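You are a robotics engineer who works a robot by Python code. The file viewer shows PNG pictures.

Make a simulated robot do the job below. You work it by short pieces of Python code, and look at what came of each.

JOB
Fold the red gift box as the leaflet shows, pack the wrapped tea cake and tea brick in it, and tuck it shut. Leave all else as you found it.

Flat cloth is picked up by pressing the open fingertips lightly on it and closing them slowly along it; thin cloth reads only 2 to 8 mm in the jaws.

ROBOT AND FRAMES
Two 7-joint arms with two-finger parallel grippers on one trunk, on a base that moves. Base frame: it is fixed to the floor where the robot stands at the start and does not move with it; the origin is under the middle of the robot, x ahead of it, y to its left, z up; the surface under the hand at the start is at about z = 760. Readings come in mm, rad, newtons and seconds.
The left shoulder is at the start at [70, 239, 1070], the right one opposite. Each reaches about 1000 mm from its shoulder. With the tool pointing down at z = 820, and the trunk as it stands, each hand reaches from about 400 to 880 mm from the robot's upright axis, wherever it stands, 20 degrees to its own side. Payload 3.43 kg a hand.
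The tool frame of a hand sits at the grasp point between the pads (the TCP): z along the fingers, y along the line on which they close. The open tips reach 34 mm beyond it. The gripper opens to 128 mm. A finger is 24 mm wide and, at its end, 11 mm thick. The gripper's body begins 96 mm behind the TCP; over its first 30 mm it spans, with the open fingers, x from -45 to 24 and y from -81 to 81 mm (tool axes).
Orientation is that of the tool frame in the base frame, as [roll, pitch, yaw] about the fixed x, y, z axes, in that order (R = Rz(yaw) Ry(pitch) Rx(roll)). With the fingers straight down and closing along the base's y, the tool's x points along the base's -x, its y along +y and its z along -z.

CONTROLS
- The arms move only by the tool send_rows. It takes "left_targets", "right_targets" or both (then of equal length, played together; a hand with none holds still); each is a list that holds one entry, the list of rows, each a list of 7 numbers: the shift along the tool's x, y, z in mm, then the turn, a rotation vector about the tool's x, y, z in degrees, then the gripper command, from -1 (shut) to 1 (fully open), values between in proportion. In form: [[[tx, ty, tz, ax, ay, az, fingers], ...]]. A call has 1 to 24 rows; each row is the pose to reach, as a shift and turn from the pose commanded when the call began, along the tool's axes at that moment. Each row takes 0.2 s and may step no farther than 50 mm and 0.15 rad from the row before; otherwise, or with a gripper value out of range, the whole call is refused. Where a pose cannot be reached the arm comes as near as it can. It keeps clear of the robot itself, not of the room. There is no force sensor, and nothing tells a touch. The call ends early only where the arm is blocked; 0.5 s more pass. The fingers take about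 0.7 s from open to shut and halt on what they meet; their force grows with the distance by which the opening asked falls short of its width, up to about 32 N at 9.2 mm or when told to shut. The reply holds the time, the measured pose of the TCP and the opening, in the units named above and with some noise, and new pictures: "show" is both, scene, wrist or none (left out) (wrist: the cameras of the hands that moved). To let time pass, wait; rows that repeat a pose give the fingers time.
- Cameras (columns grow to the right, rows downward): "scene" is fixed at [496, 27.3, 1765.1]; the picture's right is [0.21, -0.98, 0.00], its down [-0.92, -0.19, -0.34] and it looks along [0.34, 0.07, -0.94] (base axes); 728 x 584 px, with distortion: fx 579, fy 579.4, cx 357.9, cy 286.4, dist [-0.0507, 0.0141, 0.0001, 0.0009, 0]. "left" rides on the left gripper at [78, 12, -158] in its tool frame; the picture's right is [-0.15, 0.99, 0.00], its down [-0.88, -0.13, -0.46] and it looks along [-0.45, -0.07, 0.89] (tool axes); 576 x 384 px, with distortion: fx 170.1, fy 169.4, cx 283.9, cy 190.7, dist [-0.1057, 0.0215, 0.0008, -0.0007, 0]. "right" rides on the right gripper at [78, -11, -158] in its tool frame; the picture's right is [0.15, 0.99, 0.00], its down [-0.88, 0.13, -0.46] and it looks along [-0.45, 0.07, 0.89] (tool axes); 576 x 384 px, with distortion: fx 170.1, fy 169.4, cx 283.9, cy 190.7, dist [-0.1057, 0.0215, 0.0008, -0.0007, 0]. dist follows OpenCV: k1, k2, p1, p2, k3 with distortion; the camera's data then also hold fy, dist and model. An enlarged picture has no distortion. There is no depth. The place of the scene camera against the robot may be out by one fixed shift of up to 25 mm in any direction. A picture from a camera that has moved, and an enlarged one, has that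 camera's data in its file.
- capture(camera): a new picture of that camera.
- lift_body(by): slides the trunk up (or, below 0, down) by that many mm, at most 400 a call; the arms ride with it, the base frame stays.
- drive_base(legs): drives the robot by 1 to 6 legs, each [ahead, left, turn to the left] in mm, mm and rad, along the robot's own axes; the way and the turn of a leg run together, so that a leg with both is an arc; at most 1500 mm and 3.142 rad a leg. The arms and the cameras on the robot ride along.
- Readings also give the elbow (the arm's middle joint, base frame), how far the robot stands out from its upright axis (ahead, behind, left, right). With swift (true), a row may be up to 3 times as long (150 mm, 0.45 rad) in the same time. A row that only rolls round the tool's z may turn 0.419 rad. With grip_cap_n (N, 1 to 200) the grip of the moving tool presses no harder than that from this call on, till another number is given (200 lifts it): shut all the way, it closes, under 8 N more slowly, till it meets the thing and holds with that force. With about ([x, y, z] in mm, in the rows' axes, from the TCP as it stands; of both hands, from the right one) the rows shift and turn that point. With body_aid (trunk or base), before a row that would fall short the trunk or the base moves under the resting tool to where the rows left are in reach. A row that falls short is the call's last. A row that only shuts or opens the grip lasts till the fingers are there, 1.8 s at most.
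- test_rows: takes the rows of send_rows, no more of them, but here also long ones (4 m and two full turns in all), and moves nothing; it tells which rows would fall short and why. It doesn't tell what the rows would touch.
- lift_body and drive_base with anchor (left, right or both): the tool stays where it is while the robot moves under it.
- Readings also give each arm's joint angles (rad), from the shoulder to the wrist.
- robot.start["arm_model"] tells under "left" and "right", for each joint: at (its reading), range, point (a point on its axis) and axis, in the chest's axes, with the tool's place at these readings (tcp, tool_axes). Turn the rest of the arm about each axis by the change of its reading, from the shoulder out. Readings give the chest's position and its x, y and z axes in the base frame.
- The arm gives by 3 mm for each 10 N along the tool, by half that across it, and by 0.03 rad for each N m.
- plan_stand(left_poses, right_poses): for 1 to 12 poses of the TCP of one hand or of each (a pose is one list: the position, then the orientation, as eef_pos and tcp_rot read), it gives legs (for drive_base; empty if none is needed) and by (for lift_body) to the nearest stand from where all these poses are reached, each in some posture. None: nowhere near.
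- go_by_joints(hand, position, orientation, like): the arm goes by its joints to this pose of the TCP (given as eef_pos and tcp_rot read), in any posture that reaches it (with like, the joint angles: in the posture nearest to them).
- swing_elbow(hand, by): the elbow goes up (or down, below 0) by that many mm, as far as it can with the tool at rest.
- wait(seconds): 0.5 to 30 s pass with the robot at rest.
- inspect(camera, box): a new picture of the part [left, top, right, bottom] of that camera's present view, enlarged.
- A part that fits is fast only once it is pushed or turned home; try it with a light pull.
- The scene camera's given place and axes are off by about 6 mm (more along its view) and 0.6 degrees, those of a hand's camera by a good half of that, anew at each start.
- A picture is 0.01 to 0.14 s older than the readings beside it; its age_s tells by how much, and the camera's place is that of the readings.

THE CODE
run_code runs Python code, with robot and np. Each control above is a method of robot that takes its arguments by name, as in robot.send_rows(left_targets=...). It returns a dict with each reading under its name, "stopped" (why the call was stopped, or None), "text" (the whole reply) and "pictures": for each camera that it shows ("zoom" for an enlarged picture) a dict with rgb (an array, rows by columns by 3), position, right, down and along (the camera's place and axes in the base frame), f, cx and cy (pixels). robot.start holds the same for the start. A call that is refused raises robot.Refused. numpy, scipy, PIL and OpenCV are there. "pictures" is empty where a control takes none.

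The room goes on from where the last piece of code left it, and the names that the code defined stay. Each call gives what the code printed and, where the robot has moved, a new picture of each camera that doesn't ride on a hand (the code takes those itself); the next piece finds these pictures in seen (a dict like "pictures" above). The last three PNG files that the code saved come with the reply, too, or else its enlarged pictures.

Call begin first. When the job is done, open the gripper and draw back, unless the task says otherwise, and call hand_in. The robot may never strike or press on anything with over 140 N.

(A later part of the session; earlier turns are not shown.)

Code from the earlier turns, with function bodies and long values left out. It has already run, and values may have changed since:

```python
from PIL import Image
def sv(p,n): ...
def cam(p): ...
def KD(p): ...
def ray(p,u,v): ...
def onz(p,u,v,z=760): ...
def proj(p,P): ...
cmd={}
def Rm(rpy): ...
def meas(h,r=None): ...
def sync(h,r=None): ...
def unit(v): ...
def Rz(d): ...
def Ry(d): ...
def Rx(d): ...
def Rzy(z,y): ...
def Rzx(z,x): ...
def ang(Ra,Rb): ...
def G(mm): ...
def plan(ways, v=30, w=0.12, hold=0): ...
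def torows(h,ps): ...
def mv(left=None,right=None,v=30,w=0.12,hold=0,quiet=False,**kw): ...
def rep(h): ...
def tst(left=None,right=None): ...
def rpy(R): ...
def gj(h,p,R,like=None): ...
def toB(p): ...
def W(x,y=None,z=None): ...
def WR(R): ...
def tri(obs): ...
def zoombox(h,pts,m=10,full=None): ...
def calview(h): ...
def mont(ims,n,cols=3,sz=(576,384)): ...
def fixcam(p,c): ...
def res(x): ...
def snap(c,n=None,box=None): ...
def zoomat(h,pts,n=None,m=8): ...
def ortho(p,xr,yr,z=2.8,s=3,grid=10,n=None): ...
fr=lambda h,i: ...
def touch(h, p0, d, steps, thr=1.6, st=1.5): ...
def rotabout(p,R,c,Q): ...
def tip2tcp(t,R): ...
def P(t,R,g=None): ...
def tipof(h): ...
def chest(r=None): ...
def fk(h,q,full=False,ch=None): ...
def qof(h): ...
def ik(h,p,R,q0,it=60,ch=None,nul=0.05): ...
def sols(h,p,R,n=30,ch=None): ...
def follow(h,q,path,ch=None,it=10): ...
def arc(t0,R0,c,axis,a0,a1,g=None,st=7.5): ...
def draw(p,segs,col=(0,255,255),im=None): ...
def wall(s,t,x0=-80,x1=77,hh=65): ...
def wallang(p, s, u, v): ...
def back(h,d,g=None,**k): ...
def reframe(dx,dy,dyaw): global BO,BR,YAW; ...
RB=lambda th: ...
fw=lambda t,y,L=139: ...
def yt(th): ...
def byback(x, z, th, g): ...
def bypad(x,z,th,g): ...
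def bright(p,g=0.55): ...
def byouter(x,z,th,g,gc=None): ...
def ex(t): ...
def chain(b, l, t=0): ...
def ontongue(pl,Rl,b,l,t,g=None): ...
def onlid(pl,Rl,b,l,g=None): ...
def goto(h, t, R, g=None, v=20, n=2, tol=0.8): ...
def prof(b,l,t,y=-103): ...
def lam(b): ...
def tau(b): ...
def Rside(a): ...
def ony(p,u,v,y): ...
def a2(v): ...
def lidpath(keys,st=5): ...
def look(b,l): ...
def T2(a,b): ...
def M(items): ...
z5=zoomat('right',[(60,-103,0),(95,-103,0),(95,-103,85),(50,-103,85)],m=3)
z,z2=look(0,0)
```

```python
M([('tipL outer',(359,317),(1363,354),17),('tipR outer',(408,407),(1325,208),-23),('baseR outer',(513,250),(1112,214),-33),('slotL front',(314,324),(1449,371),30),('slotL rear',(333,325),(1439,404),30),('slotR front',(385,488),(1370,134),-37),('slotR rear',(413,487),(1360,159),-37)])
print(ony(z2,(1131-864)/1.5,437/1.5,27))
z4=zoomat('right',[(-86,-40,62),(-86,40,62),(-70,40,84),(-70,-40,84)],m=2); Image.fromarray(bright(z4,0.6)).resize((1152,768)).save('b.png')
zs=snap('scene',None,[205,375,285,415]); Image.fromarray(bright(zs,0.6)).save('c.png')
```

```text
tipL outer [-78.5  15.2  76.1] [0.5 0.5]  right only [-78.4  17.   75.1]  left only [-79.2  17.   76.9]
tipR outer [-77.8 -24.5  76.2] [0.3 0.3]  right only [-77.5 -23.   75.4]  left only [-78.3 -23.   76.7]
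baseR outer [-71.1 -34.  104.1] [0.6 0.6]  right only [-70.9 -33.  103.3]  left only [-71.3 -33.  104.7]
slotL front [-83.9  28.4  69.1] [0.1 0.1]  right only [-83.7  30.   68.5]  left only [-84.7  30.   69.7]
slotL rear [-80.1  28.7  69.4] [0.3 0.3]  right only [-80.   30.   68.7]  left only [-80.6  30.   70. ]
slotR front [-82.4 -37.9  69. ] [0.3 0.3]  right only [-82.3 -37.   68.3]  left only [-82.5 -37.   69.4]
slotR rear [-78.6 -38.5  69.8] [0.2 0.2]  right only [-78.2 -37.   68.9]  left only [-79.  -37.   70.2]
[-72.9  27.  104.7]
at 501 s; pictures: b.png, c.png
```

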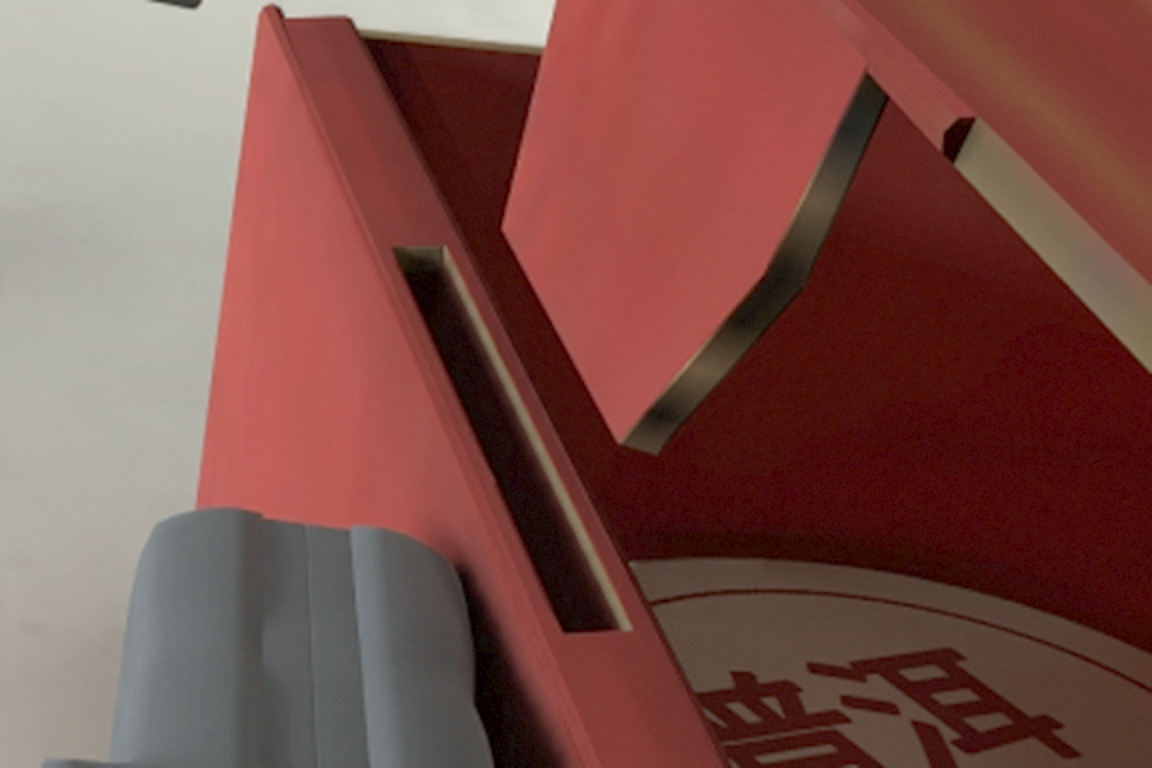

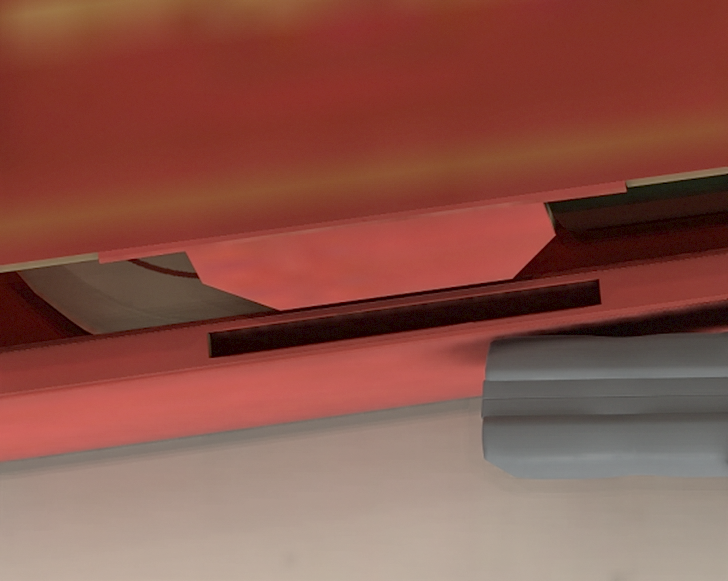

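```python
def look3():
    global z,z2,z4,zs
    z=zoomat('right',[(-86,-40,62),(-86,40,62),(-70,40,84),(-70,-40,84)],m=2)
    z2=zoomat('left',[(-86,-42,62),(-86,34,62),(-76,34,84),(-76,-42,84)],m=2)
    mont([bright(z,0.6),bright(z2,0.6)],'a.png',2); Image.open('a.png').resize((1728,576),Image.BICUBIC).save('a.png')
    zs=snap('scene',None,[218,385,278,410]); Image.fromarray(bright(zs,0.6)[120:460]).resize((1456,680),Image.BICUBIC).save('b.png')
mv(left=lidpath([(89,79.3),(91.8,77.6)],st=1),v=4,w=0.08,hold=3)
look3()
```

```text
left t=502 box [-60.5  98.2  98.5] err(box) [ 0.2  1.4 -0.1] aerr 0.6 open 2.5 q [ 0.9  1.1 -1.4  2.3 -1.3 -0.1 -2.1]
at 502 s; pictures: scene, a.png, b.png
```

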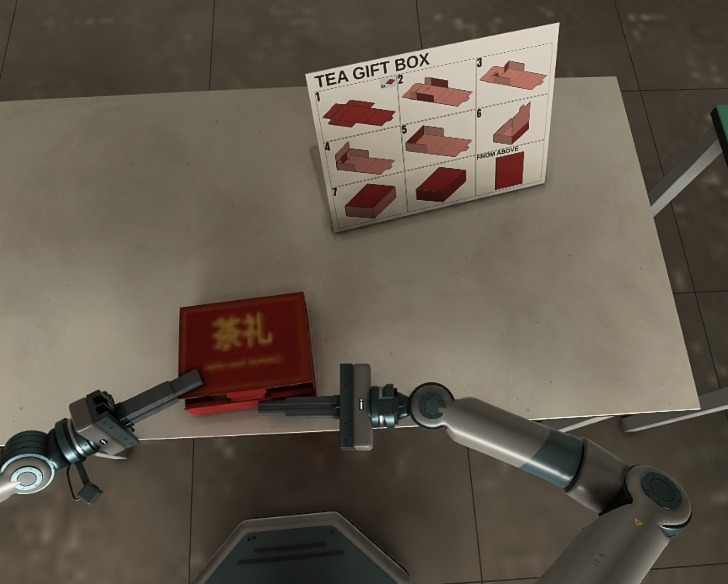

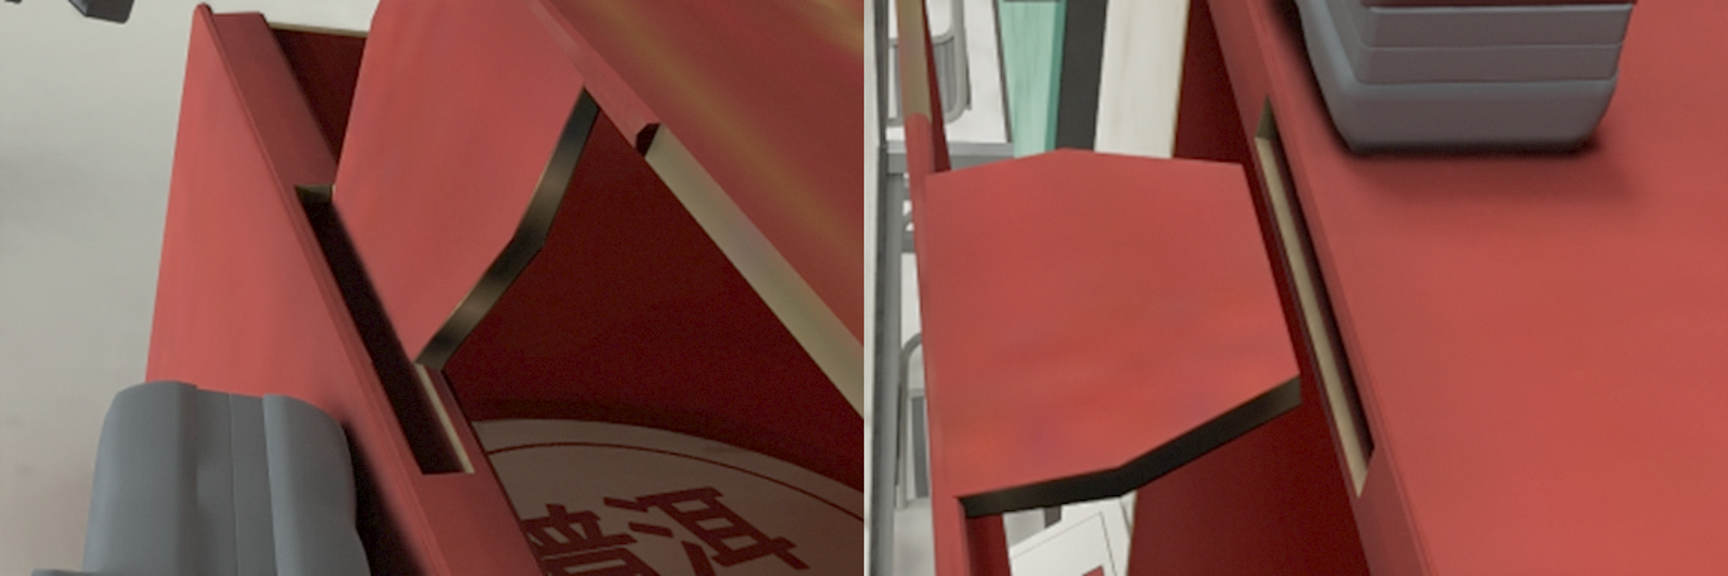

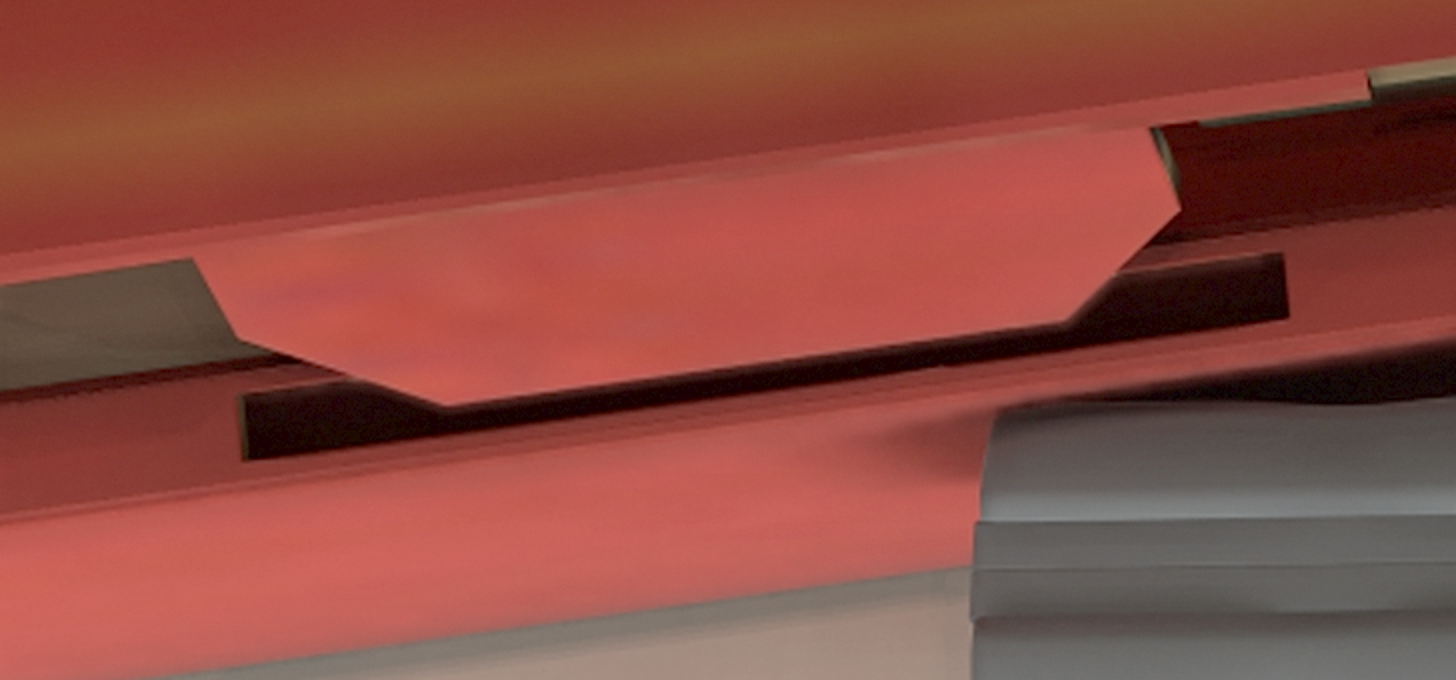

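```python
M([('tipL outer',(333,199),(1299,376),17),('tipR outer',(413,360),(1243,164),-23),('slotL front',(295,186),(1375,447),30),('slotR front',(423,473),(1268,97),-37)])
mv(left=lidpath([(91.8,77.6),(92.1,78.0)],st=1),v=4,w=0.08,hold=3)
look3()
```

```text
tipL outer [-82.4  15.6  73. ] [0.7 0.7]  right only [-82.4  17.   71.9]  left only [-82.7  17.   73.8]
tipR outer [-81.5 -24.3  73.2] [0.4 0.4]  right only [-81.4 -23.   72.3]  left only [-81.8 -23.   73.7]
slotL front [-83.9  29.3  69.1] [0.5 0.5]  right only [-84.   30.   68.4]  left only [-84.   30.   69.6]
slotR front [-82.2 -37.6  69.2] [0.6 0.6]  right only [-82.4 -37.   68.4]  left only [-82.  -37.   69.7]
left t=504 box [-60.8  98.   98.2] err(box) [0.6 1.2 1.3] aerr 0.3 open 2.5 q [ 0.9  1.1 -1.4  2.3 -1.5 -0.1 -2. ]
at 504 s; pictures: scene, a.png, b.png
```

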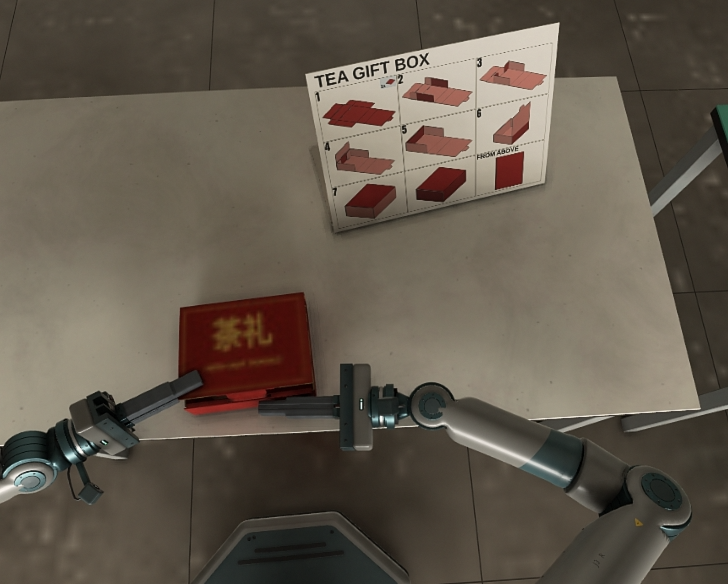

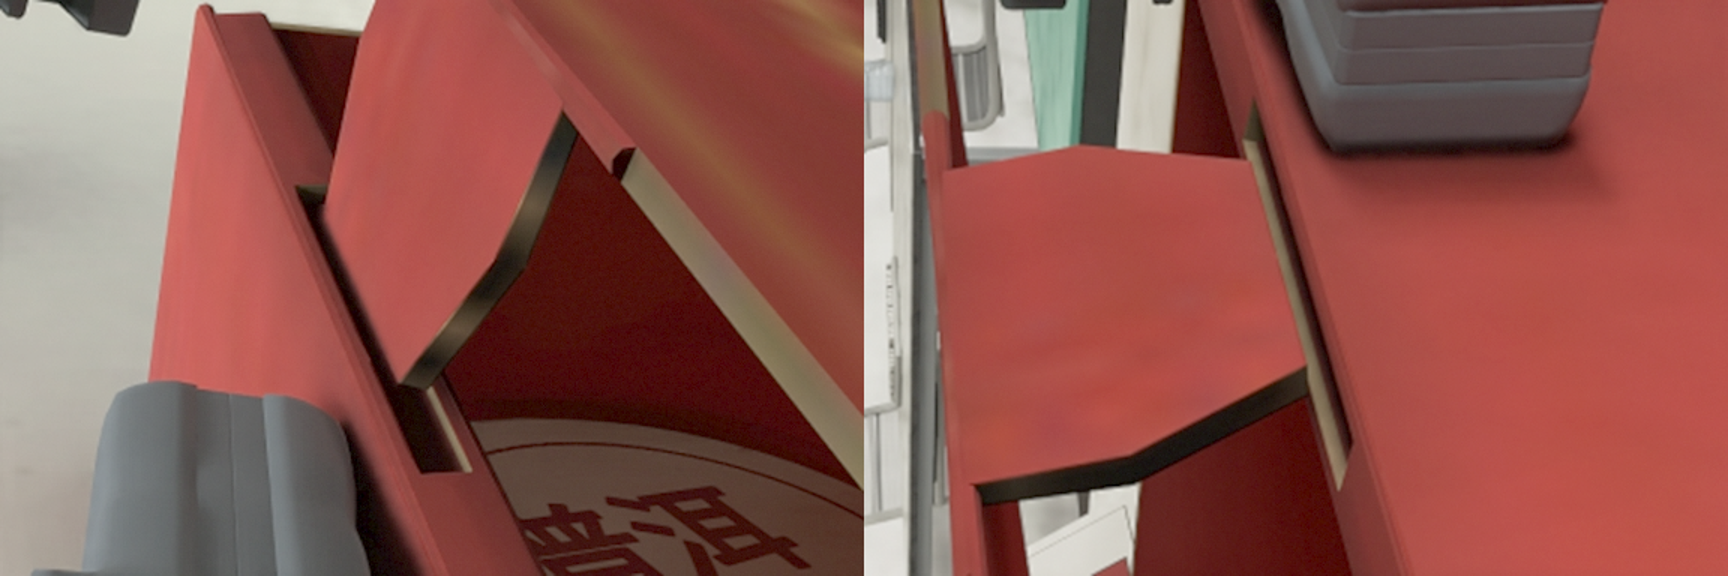

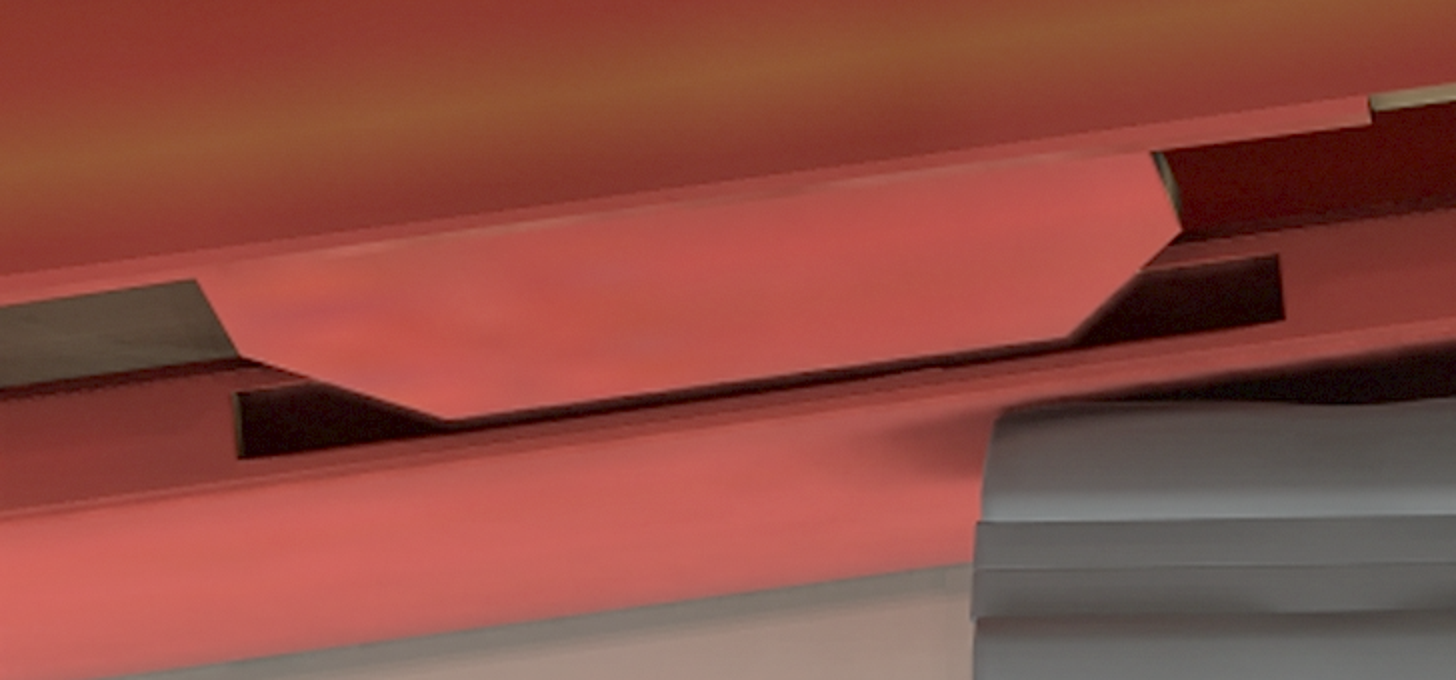

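```python
mv(left=lidpath([(92.1,78.0),(91.85,79.15)],st=0.6),v=4,w=0.08,hold=3)
look3()
```

```text
left t=505 box [-62.3  96.7  95.7] err(box) [-0.8 -0.   1. ] aerr 0.4 open 2.5 q [ 0.9  1.1 -1.4  2.3 -1.5 -0.1 -2. ]
at 505 s; pictures: scene, a.png, b.png
```

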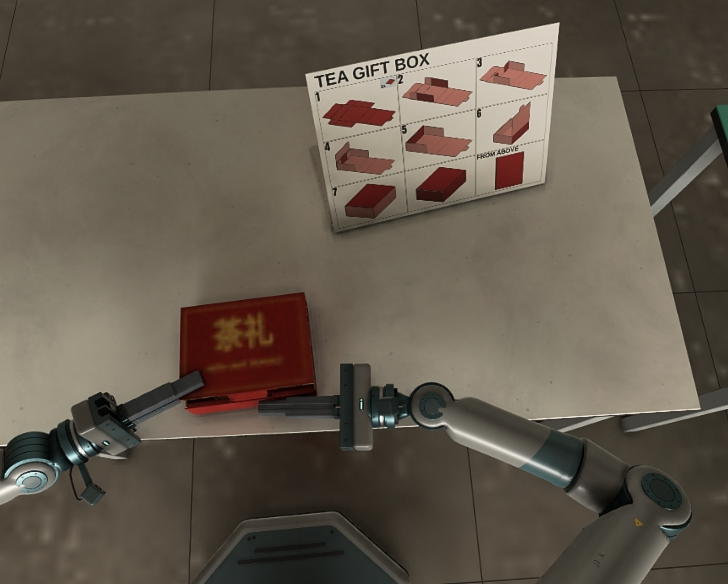

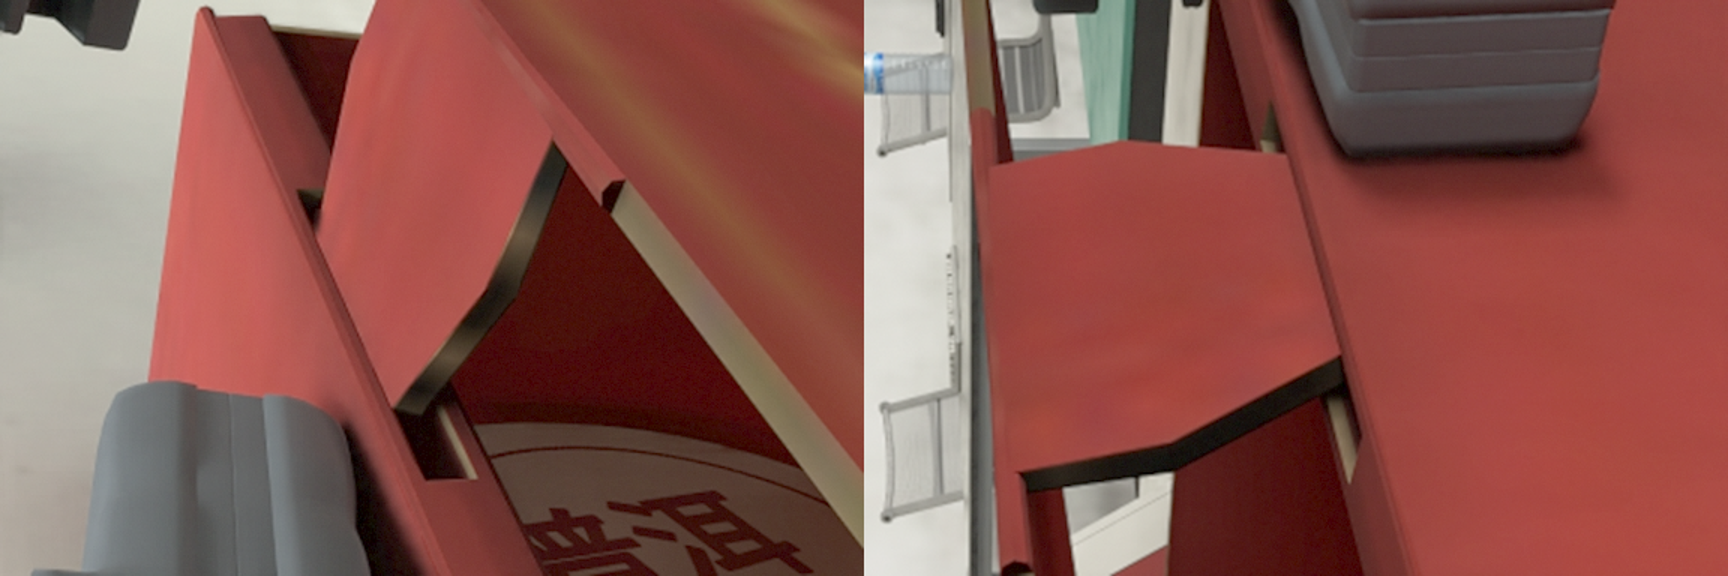

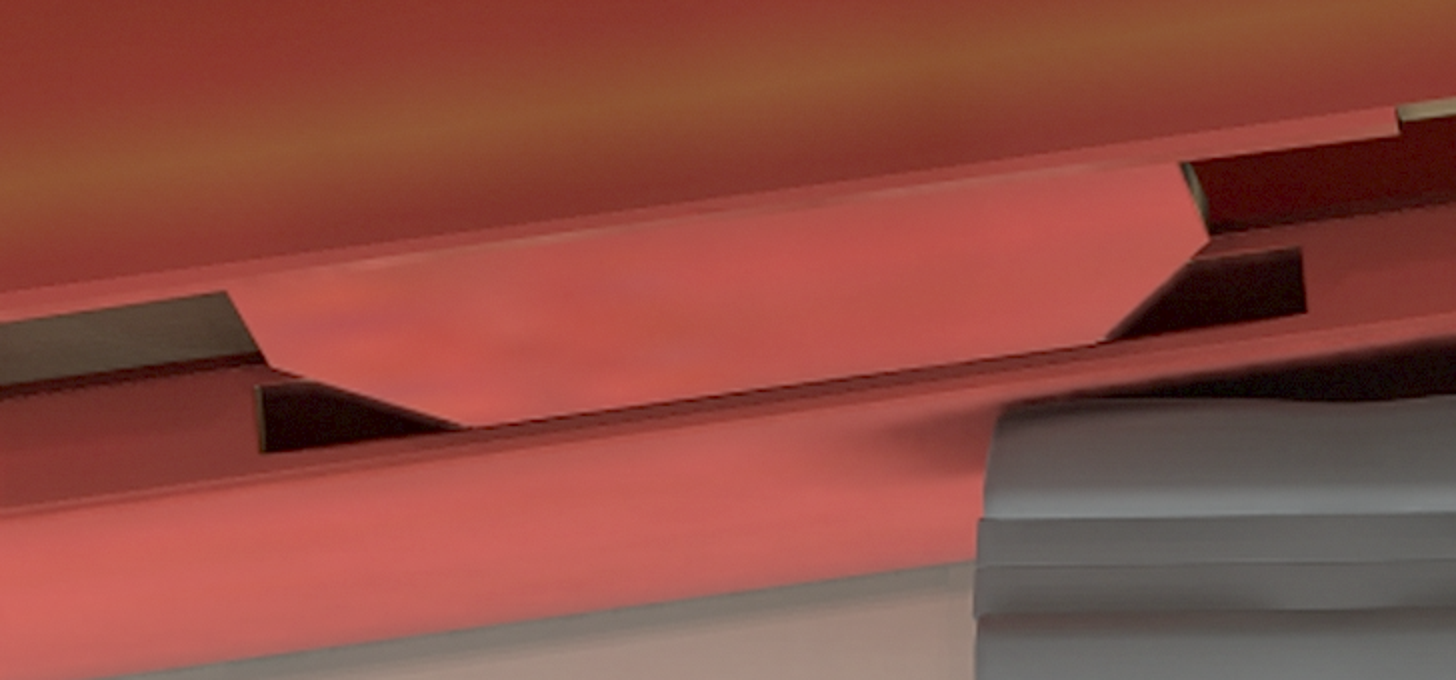

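```python
mv(left=lidpath([(91.85,79.15),(91.15,79.85)],st=1),v=4,w=0.08,hold=3)
look3()
```

```text
left t=506 box [-61.7  96.8  95.6] err(box) [-1.1 -0.   0.8] aerr 0.3 open 2.5 q [ 0.8  1.1 -1.3  2.3 -1.5 -0.  -2. ]
at 506 s; pictures: scene, a.png, b.png
```

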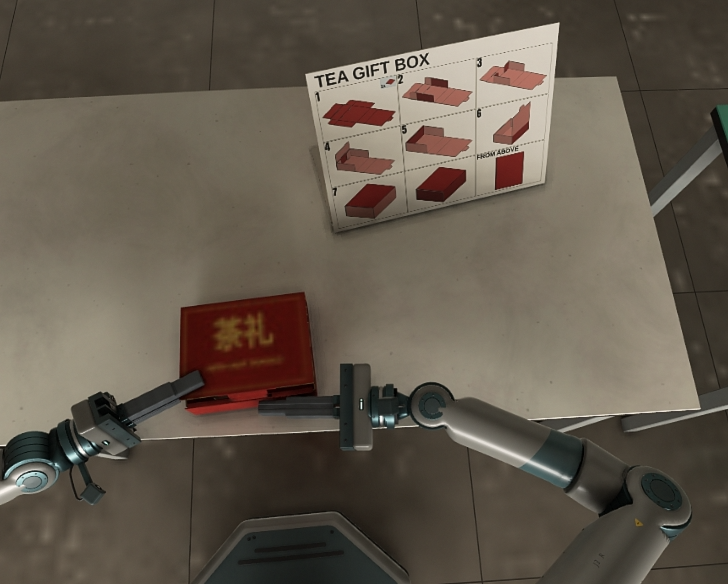

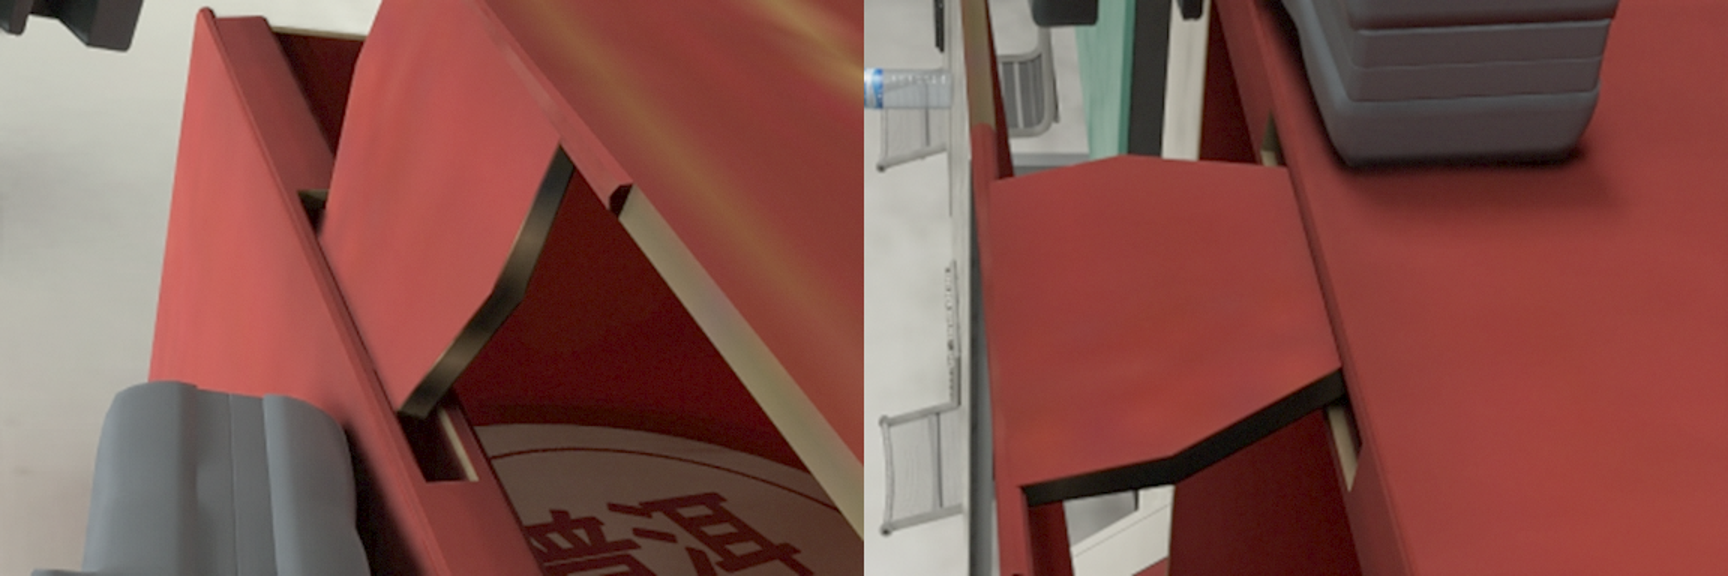

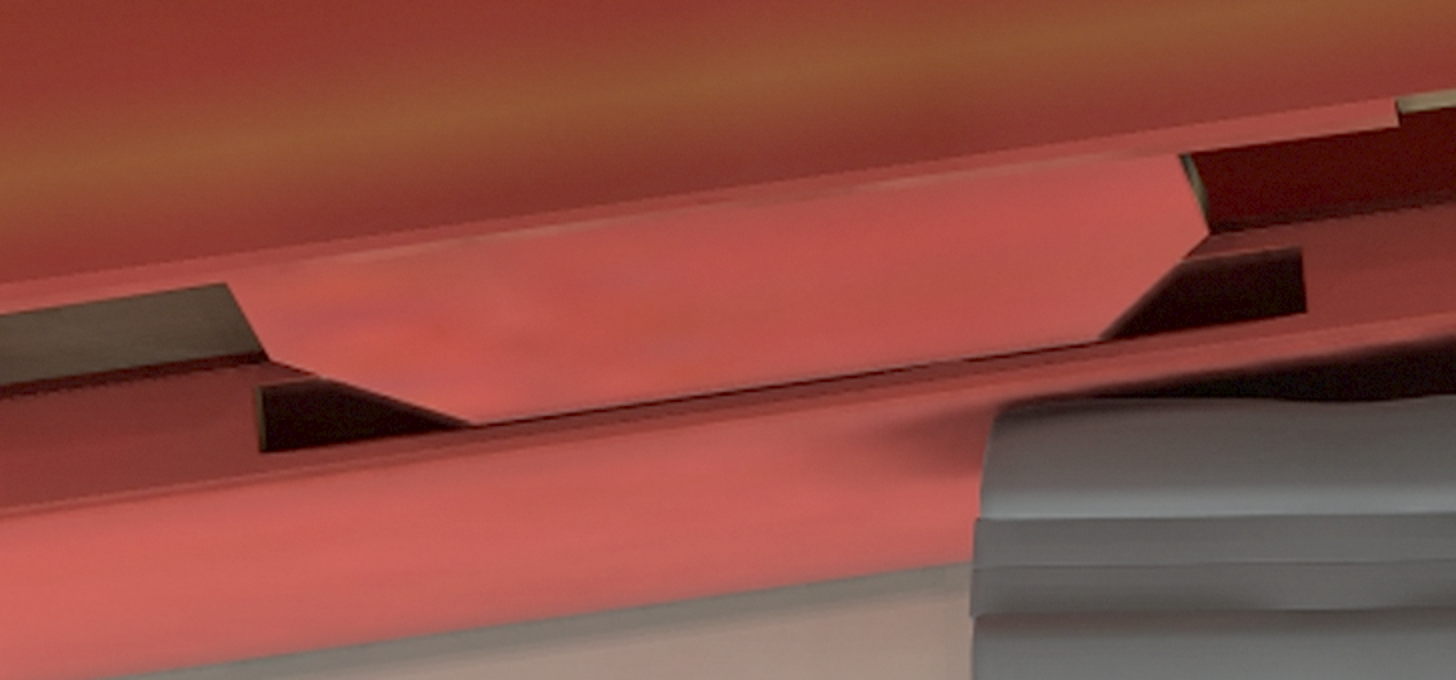

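```python
mv(left=lidpath([(91.15,79.85),(91.0,79.3)],st=1),v=4,w=0.08,hold=3)
look3()
```

```text
left t=507 box [-60.2  96.5  98. ] err(box) [-0.1 -0.3  1.5] aerr 0.3 open 2.5 q [ 0.9  1.1 -1.4  2.3 -1.6 -0.1 -1.9]
at 507 s; pictures: scene, a.png, b.png
```

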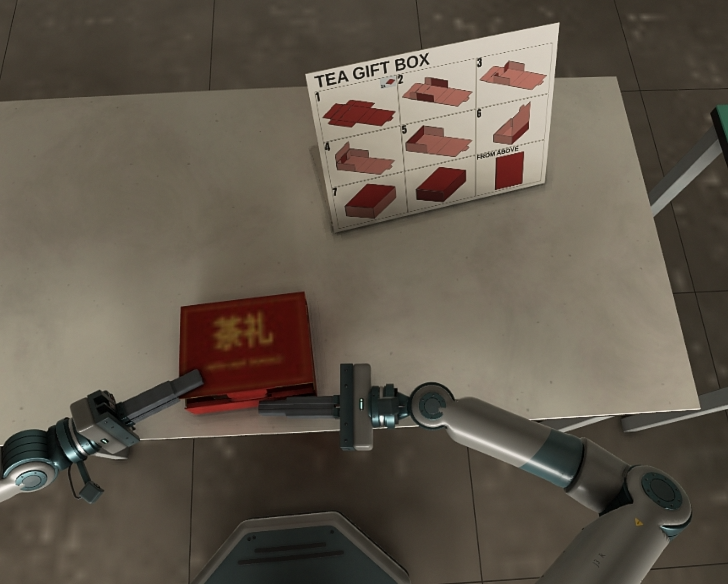

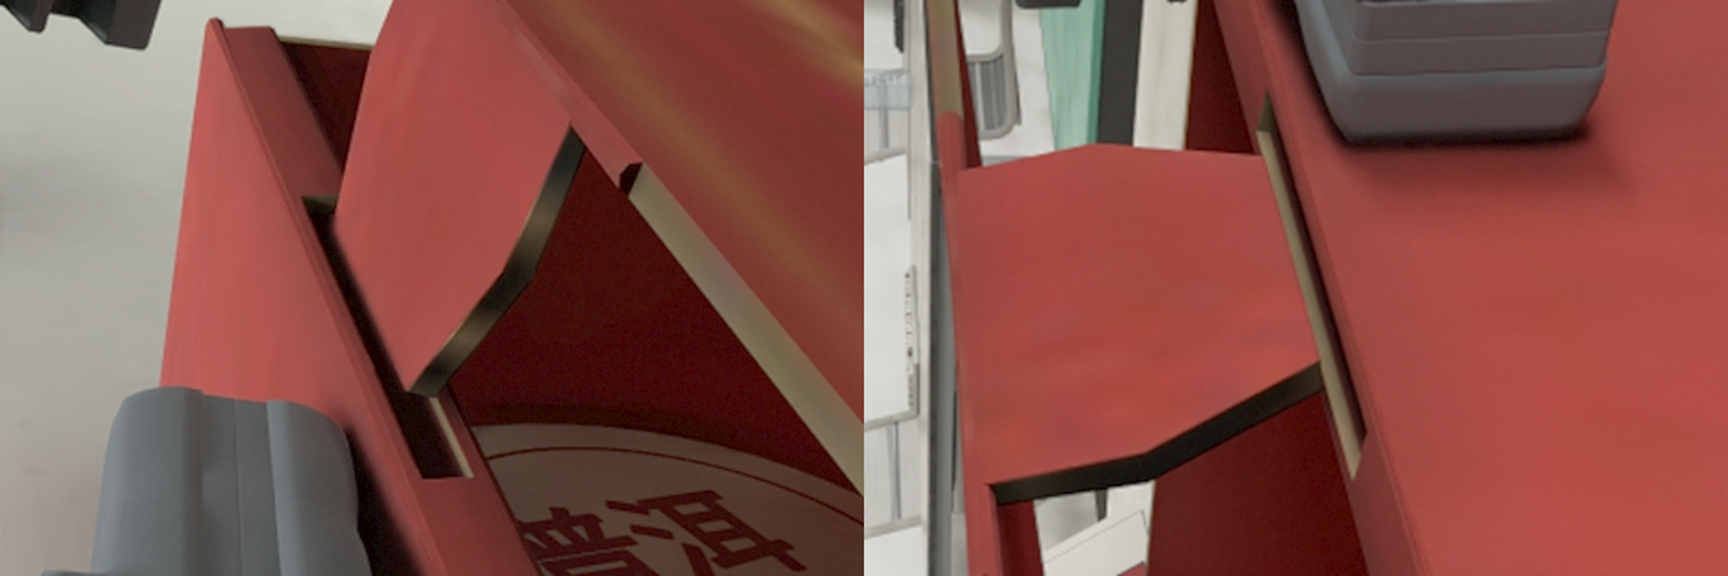

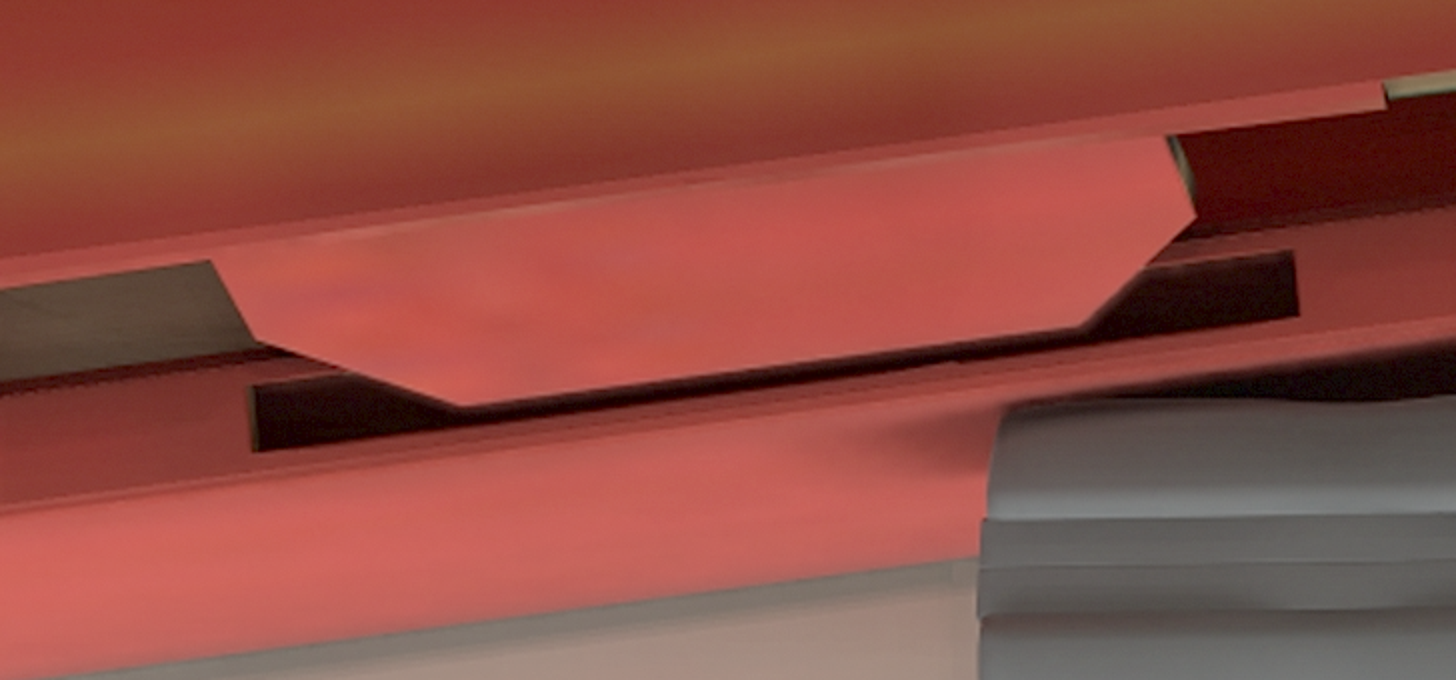

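```python
mv(left=lidpath([(91.0,79.3),(90.5,80.6)],st=0.5),v=4,w=0.08,hold=3)
look3()
```

```text
left t=508 box [-60.5  96.8  95.8] err(box) [-0.6 -0.   1.3] aerr 0.4 open 2.5 q [ 0.8  1.1 -1.3  2.3 -1.6 -0.  -1.9]
at 508 s; pictures: scene, a.png, b.png
```

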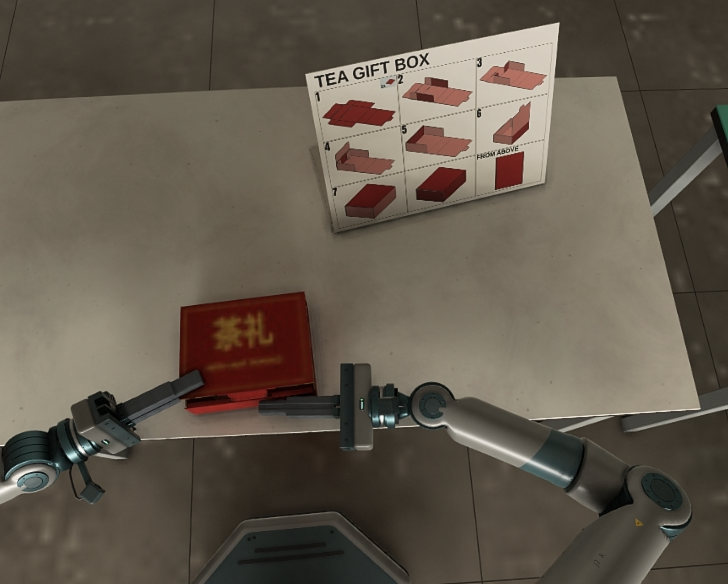

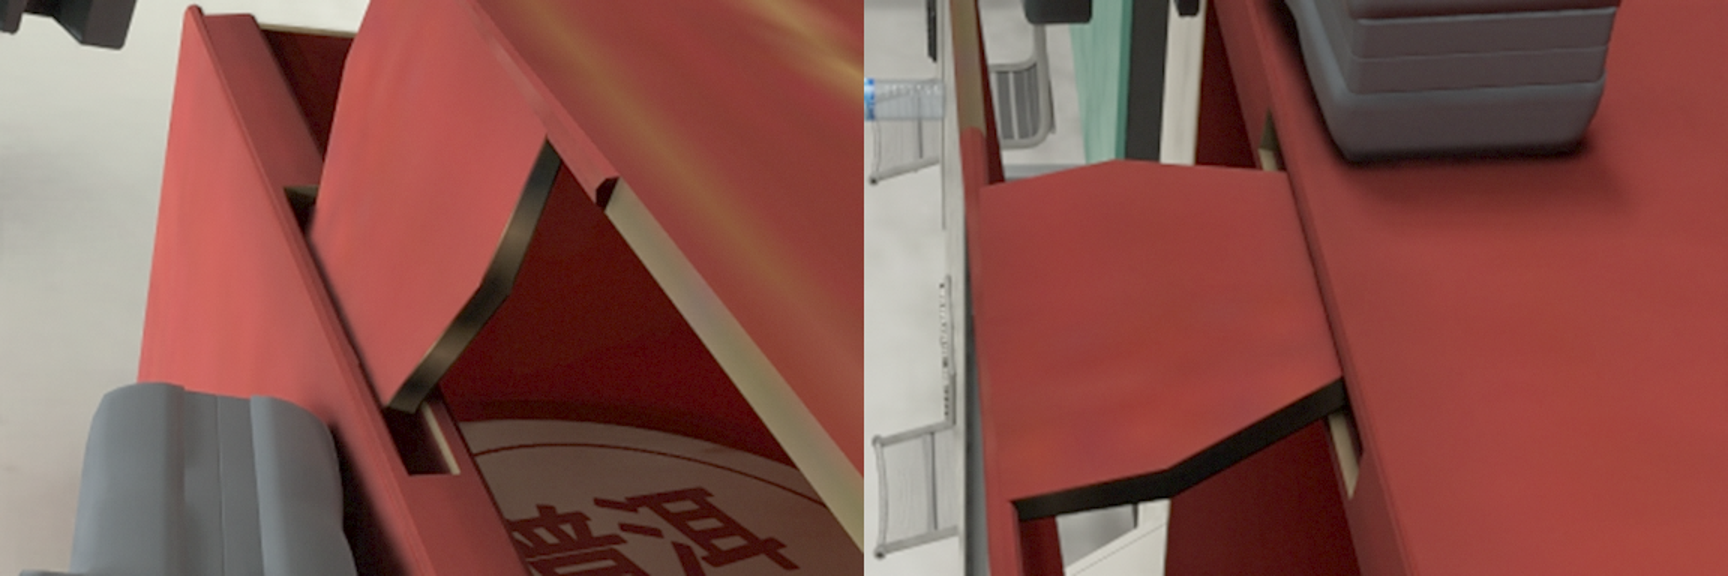

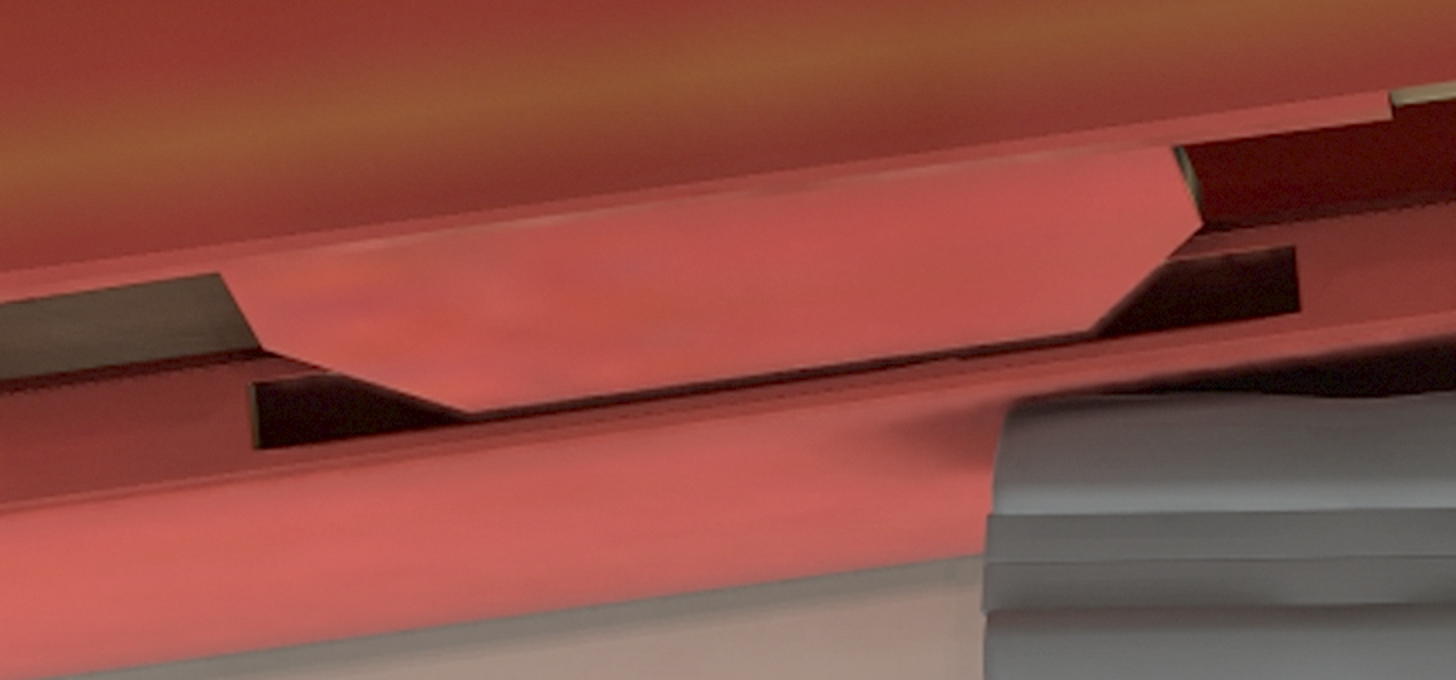

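```python
mv(left=lidpath([(90.5,80.6),(90.3,81.75)],st=0.5),v=4,w=0.08,hold=3)
look3()
```

```text
left t=510 box [-60.3  96.9  93.6] err(box) [-0.3  0.2  1.4] aerr 0.3 open 2.5 q [ 0.9  1.1 -1.4  2.3 -1.7 -0.1 -1.9]
at 510 s; pictures: scene, a.png, b.png
```

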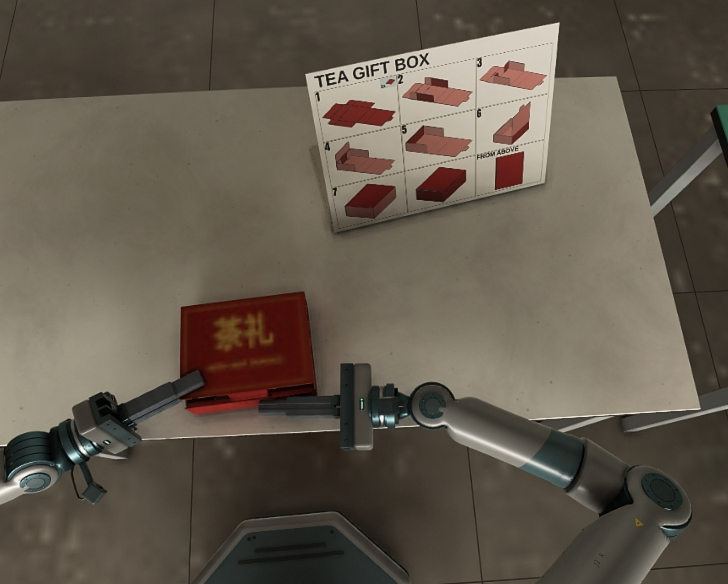

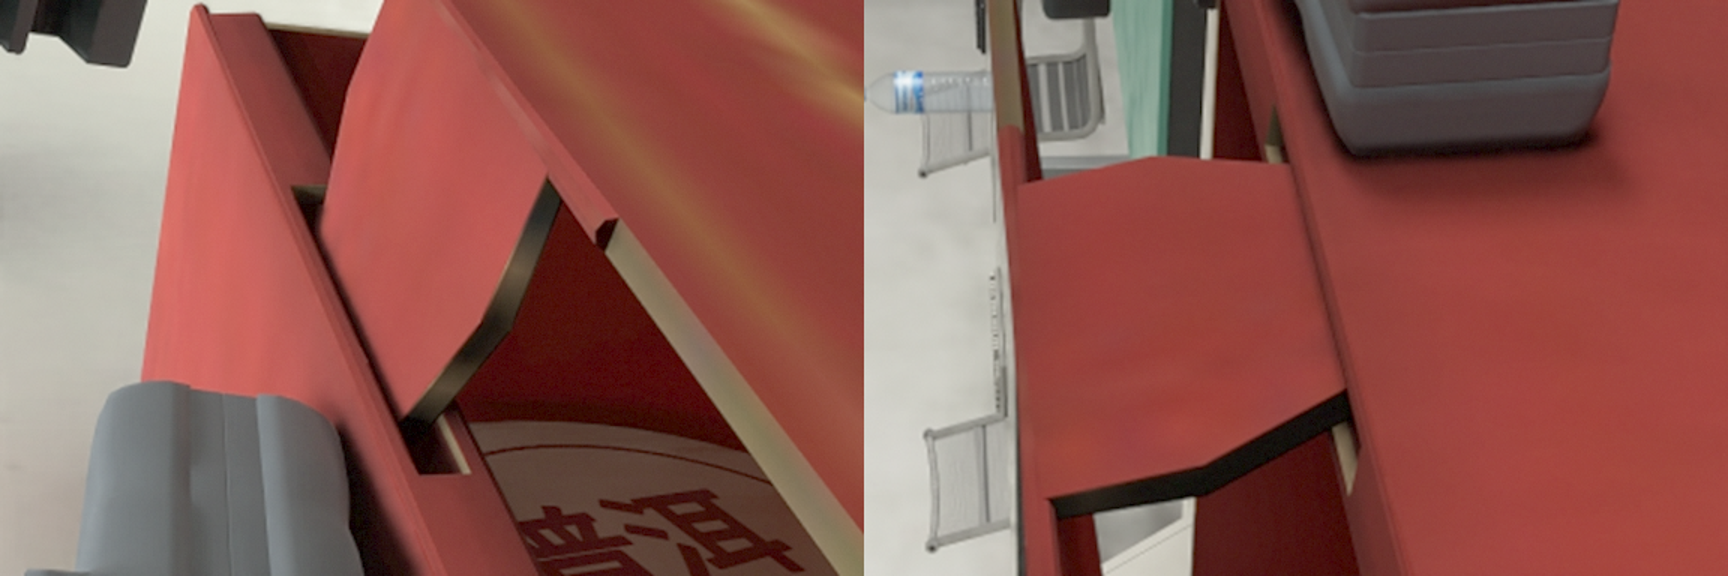

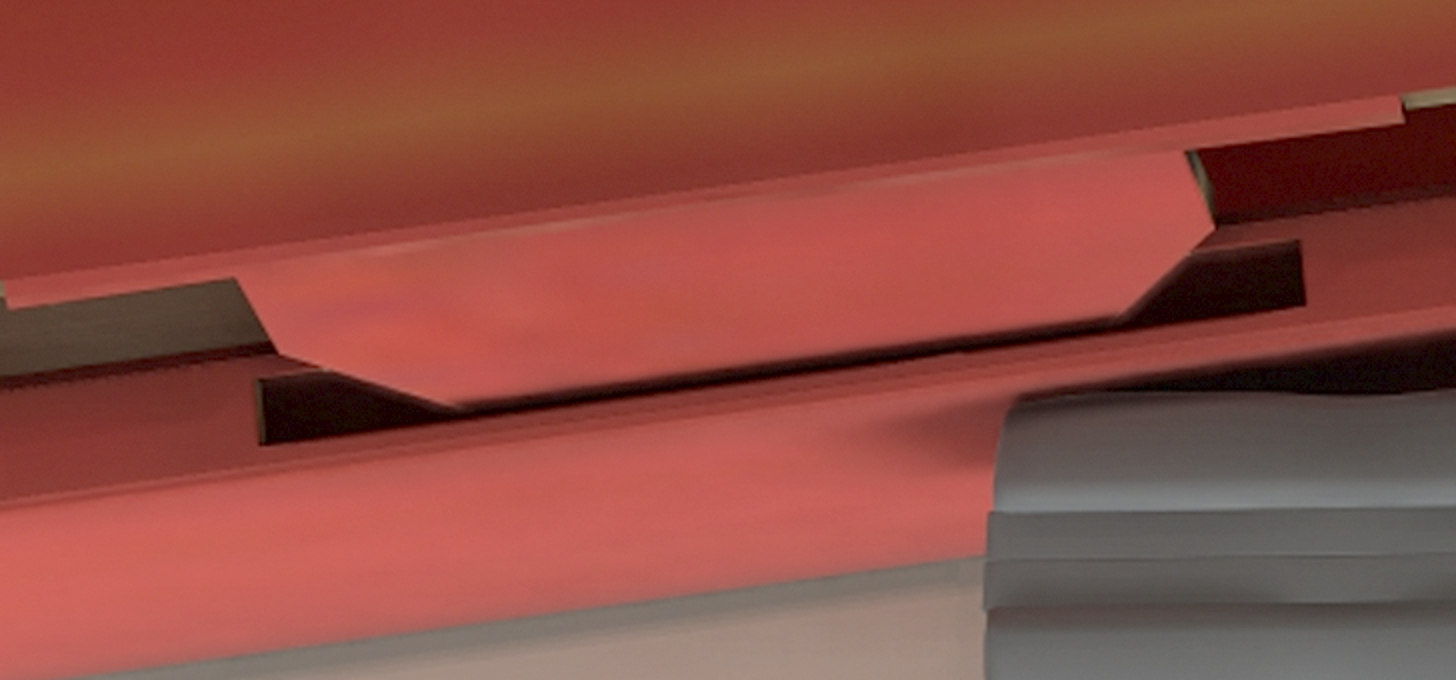

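```python
mv(left=lidpath([(90.3,81.75),(91.0,82.6)],st=0.5),v=4,w=0.08,hold=2)
e=(meas('left')[0]-cmd['left'][0])[2]
if e<2.8: mv(left=lidpath([(91.0,82.6),(91.8,83.6)],st=0.5),v=4,w=0.08,hold=3)
look3()
```

```text
left t=512 box [-60.5  97.4  89.2] err(box) [0.9 0.6 0.8] aerr 0.3 open 2.5 q [ 0.9  1.1 -1.4  2.3 -1.8 -0.1 -1.8]
left t=513 box [-62.5  95.9  86. ] err(box) [ 0.3 -0.9  2. ] aerr 0.1 open 2.5 q [ 0.9  1.1 -1.4  2.3 -1.8 -0.1 -1.8]
at 513 s; pictures: scene, a.png, b.png
```

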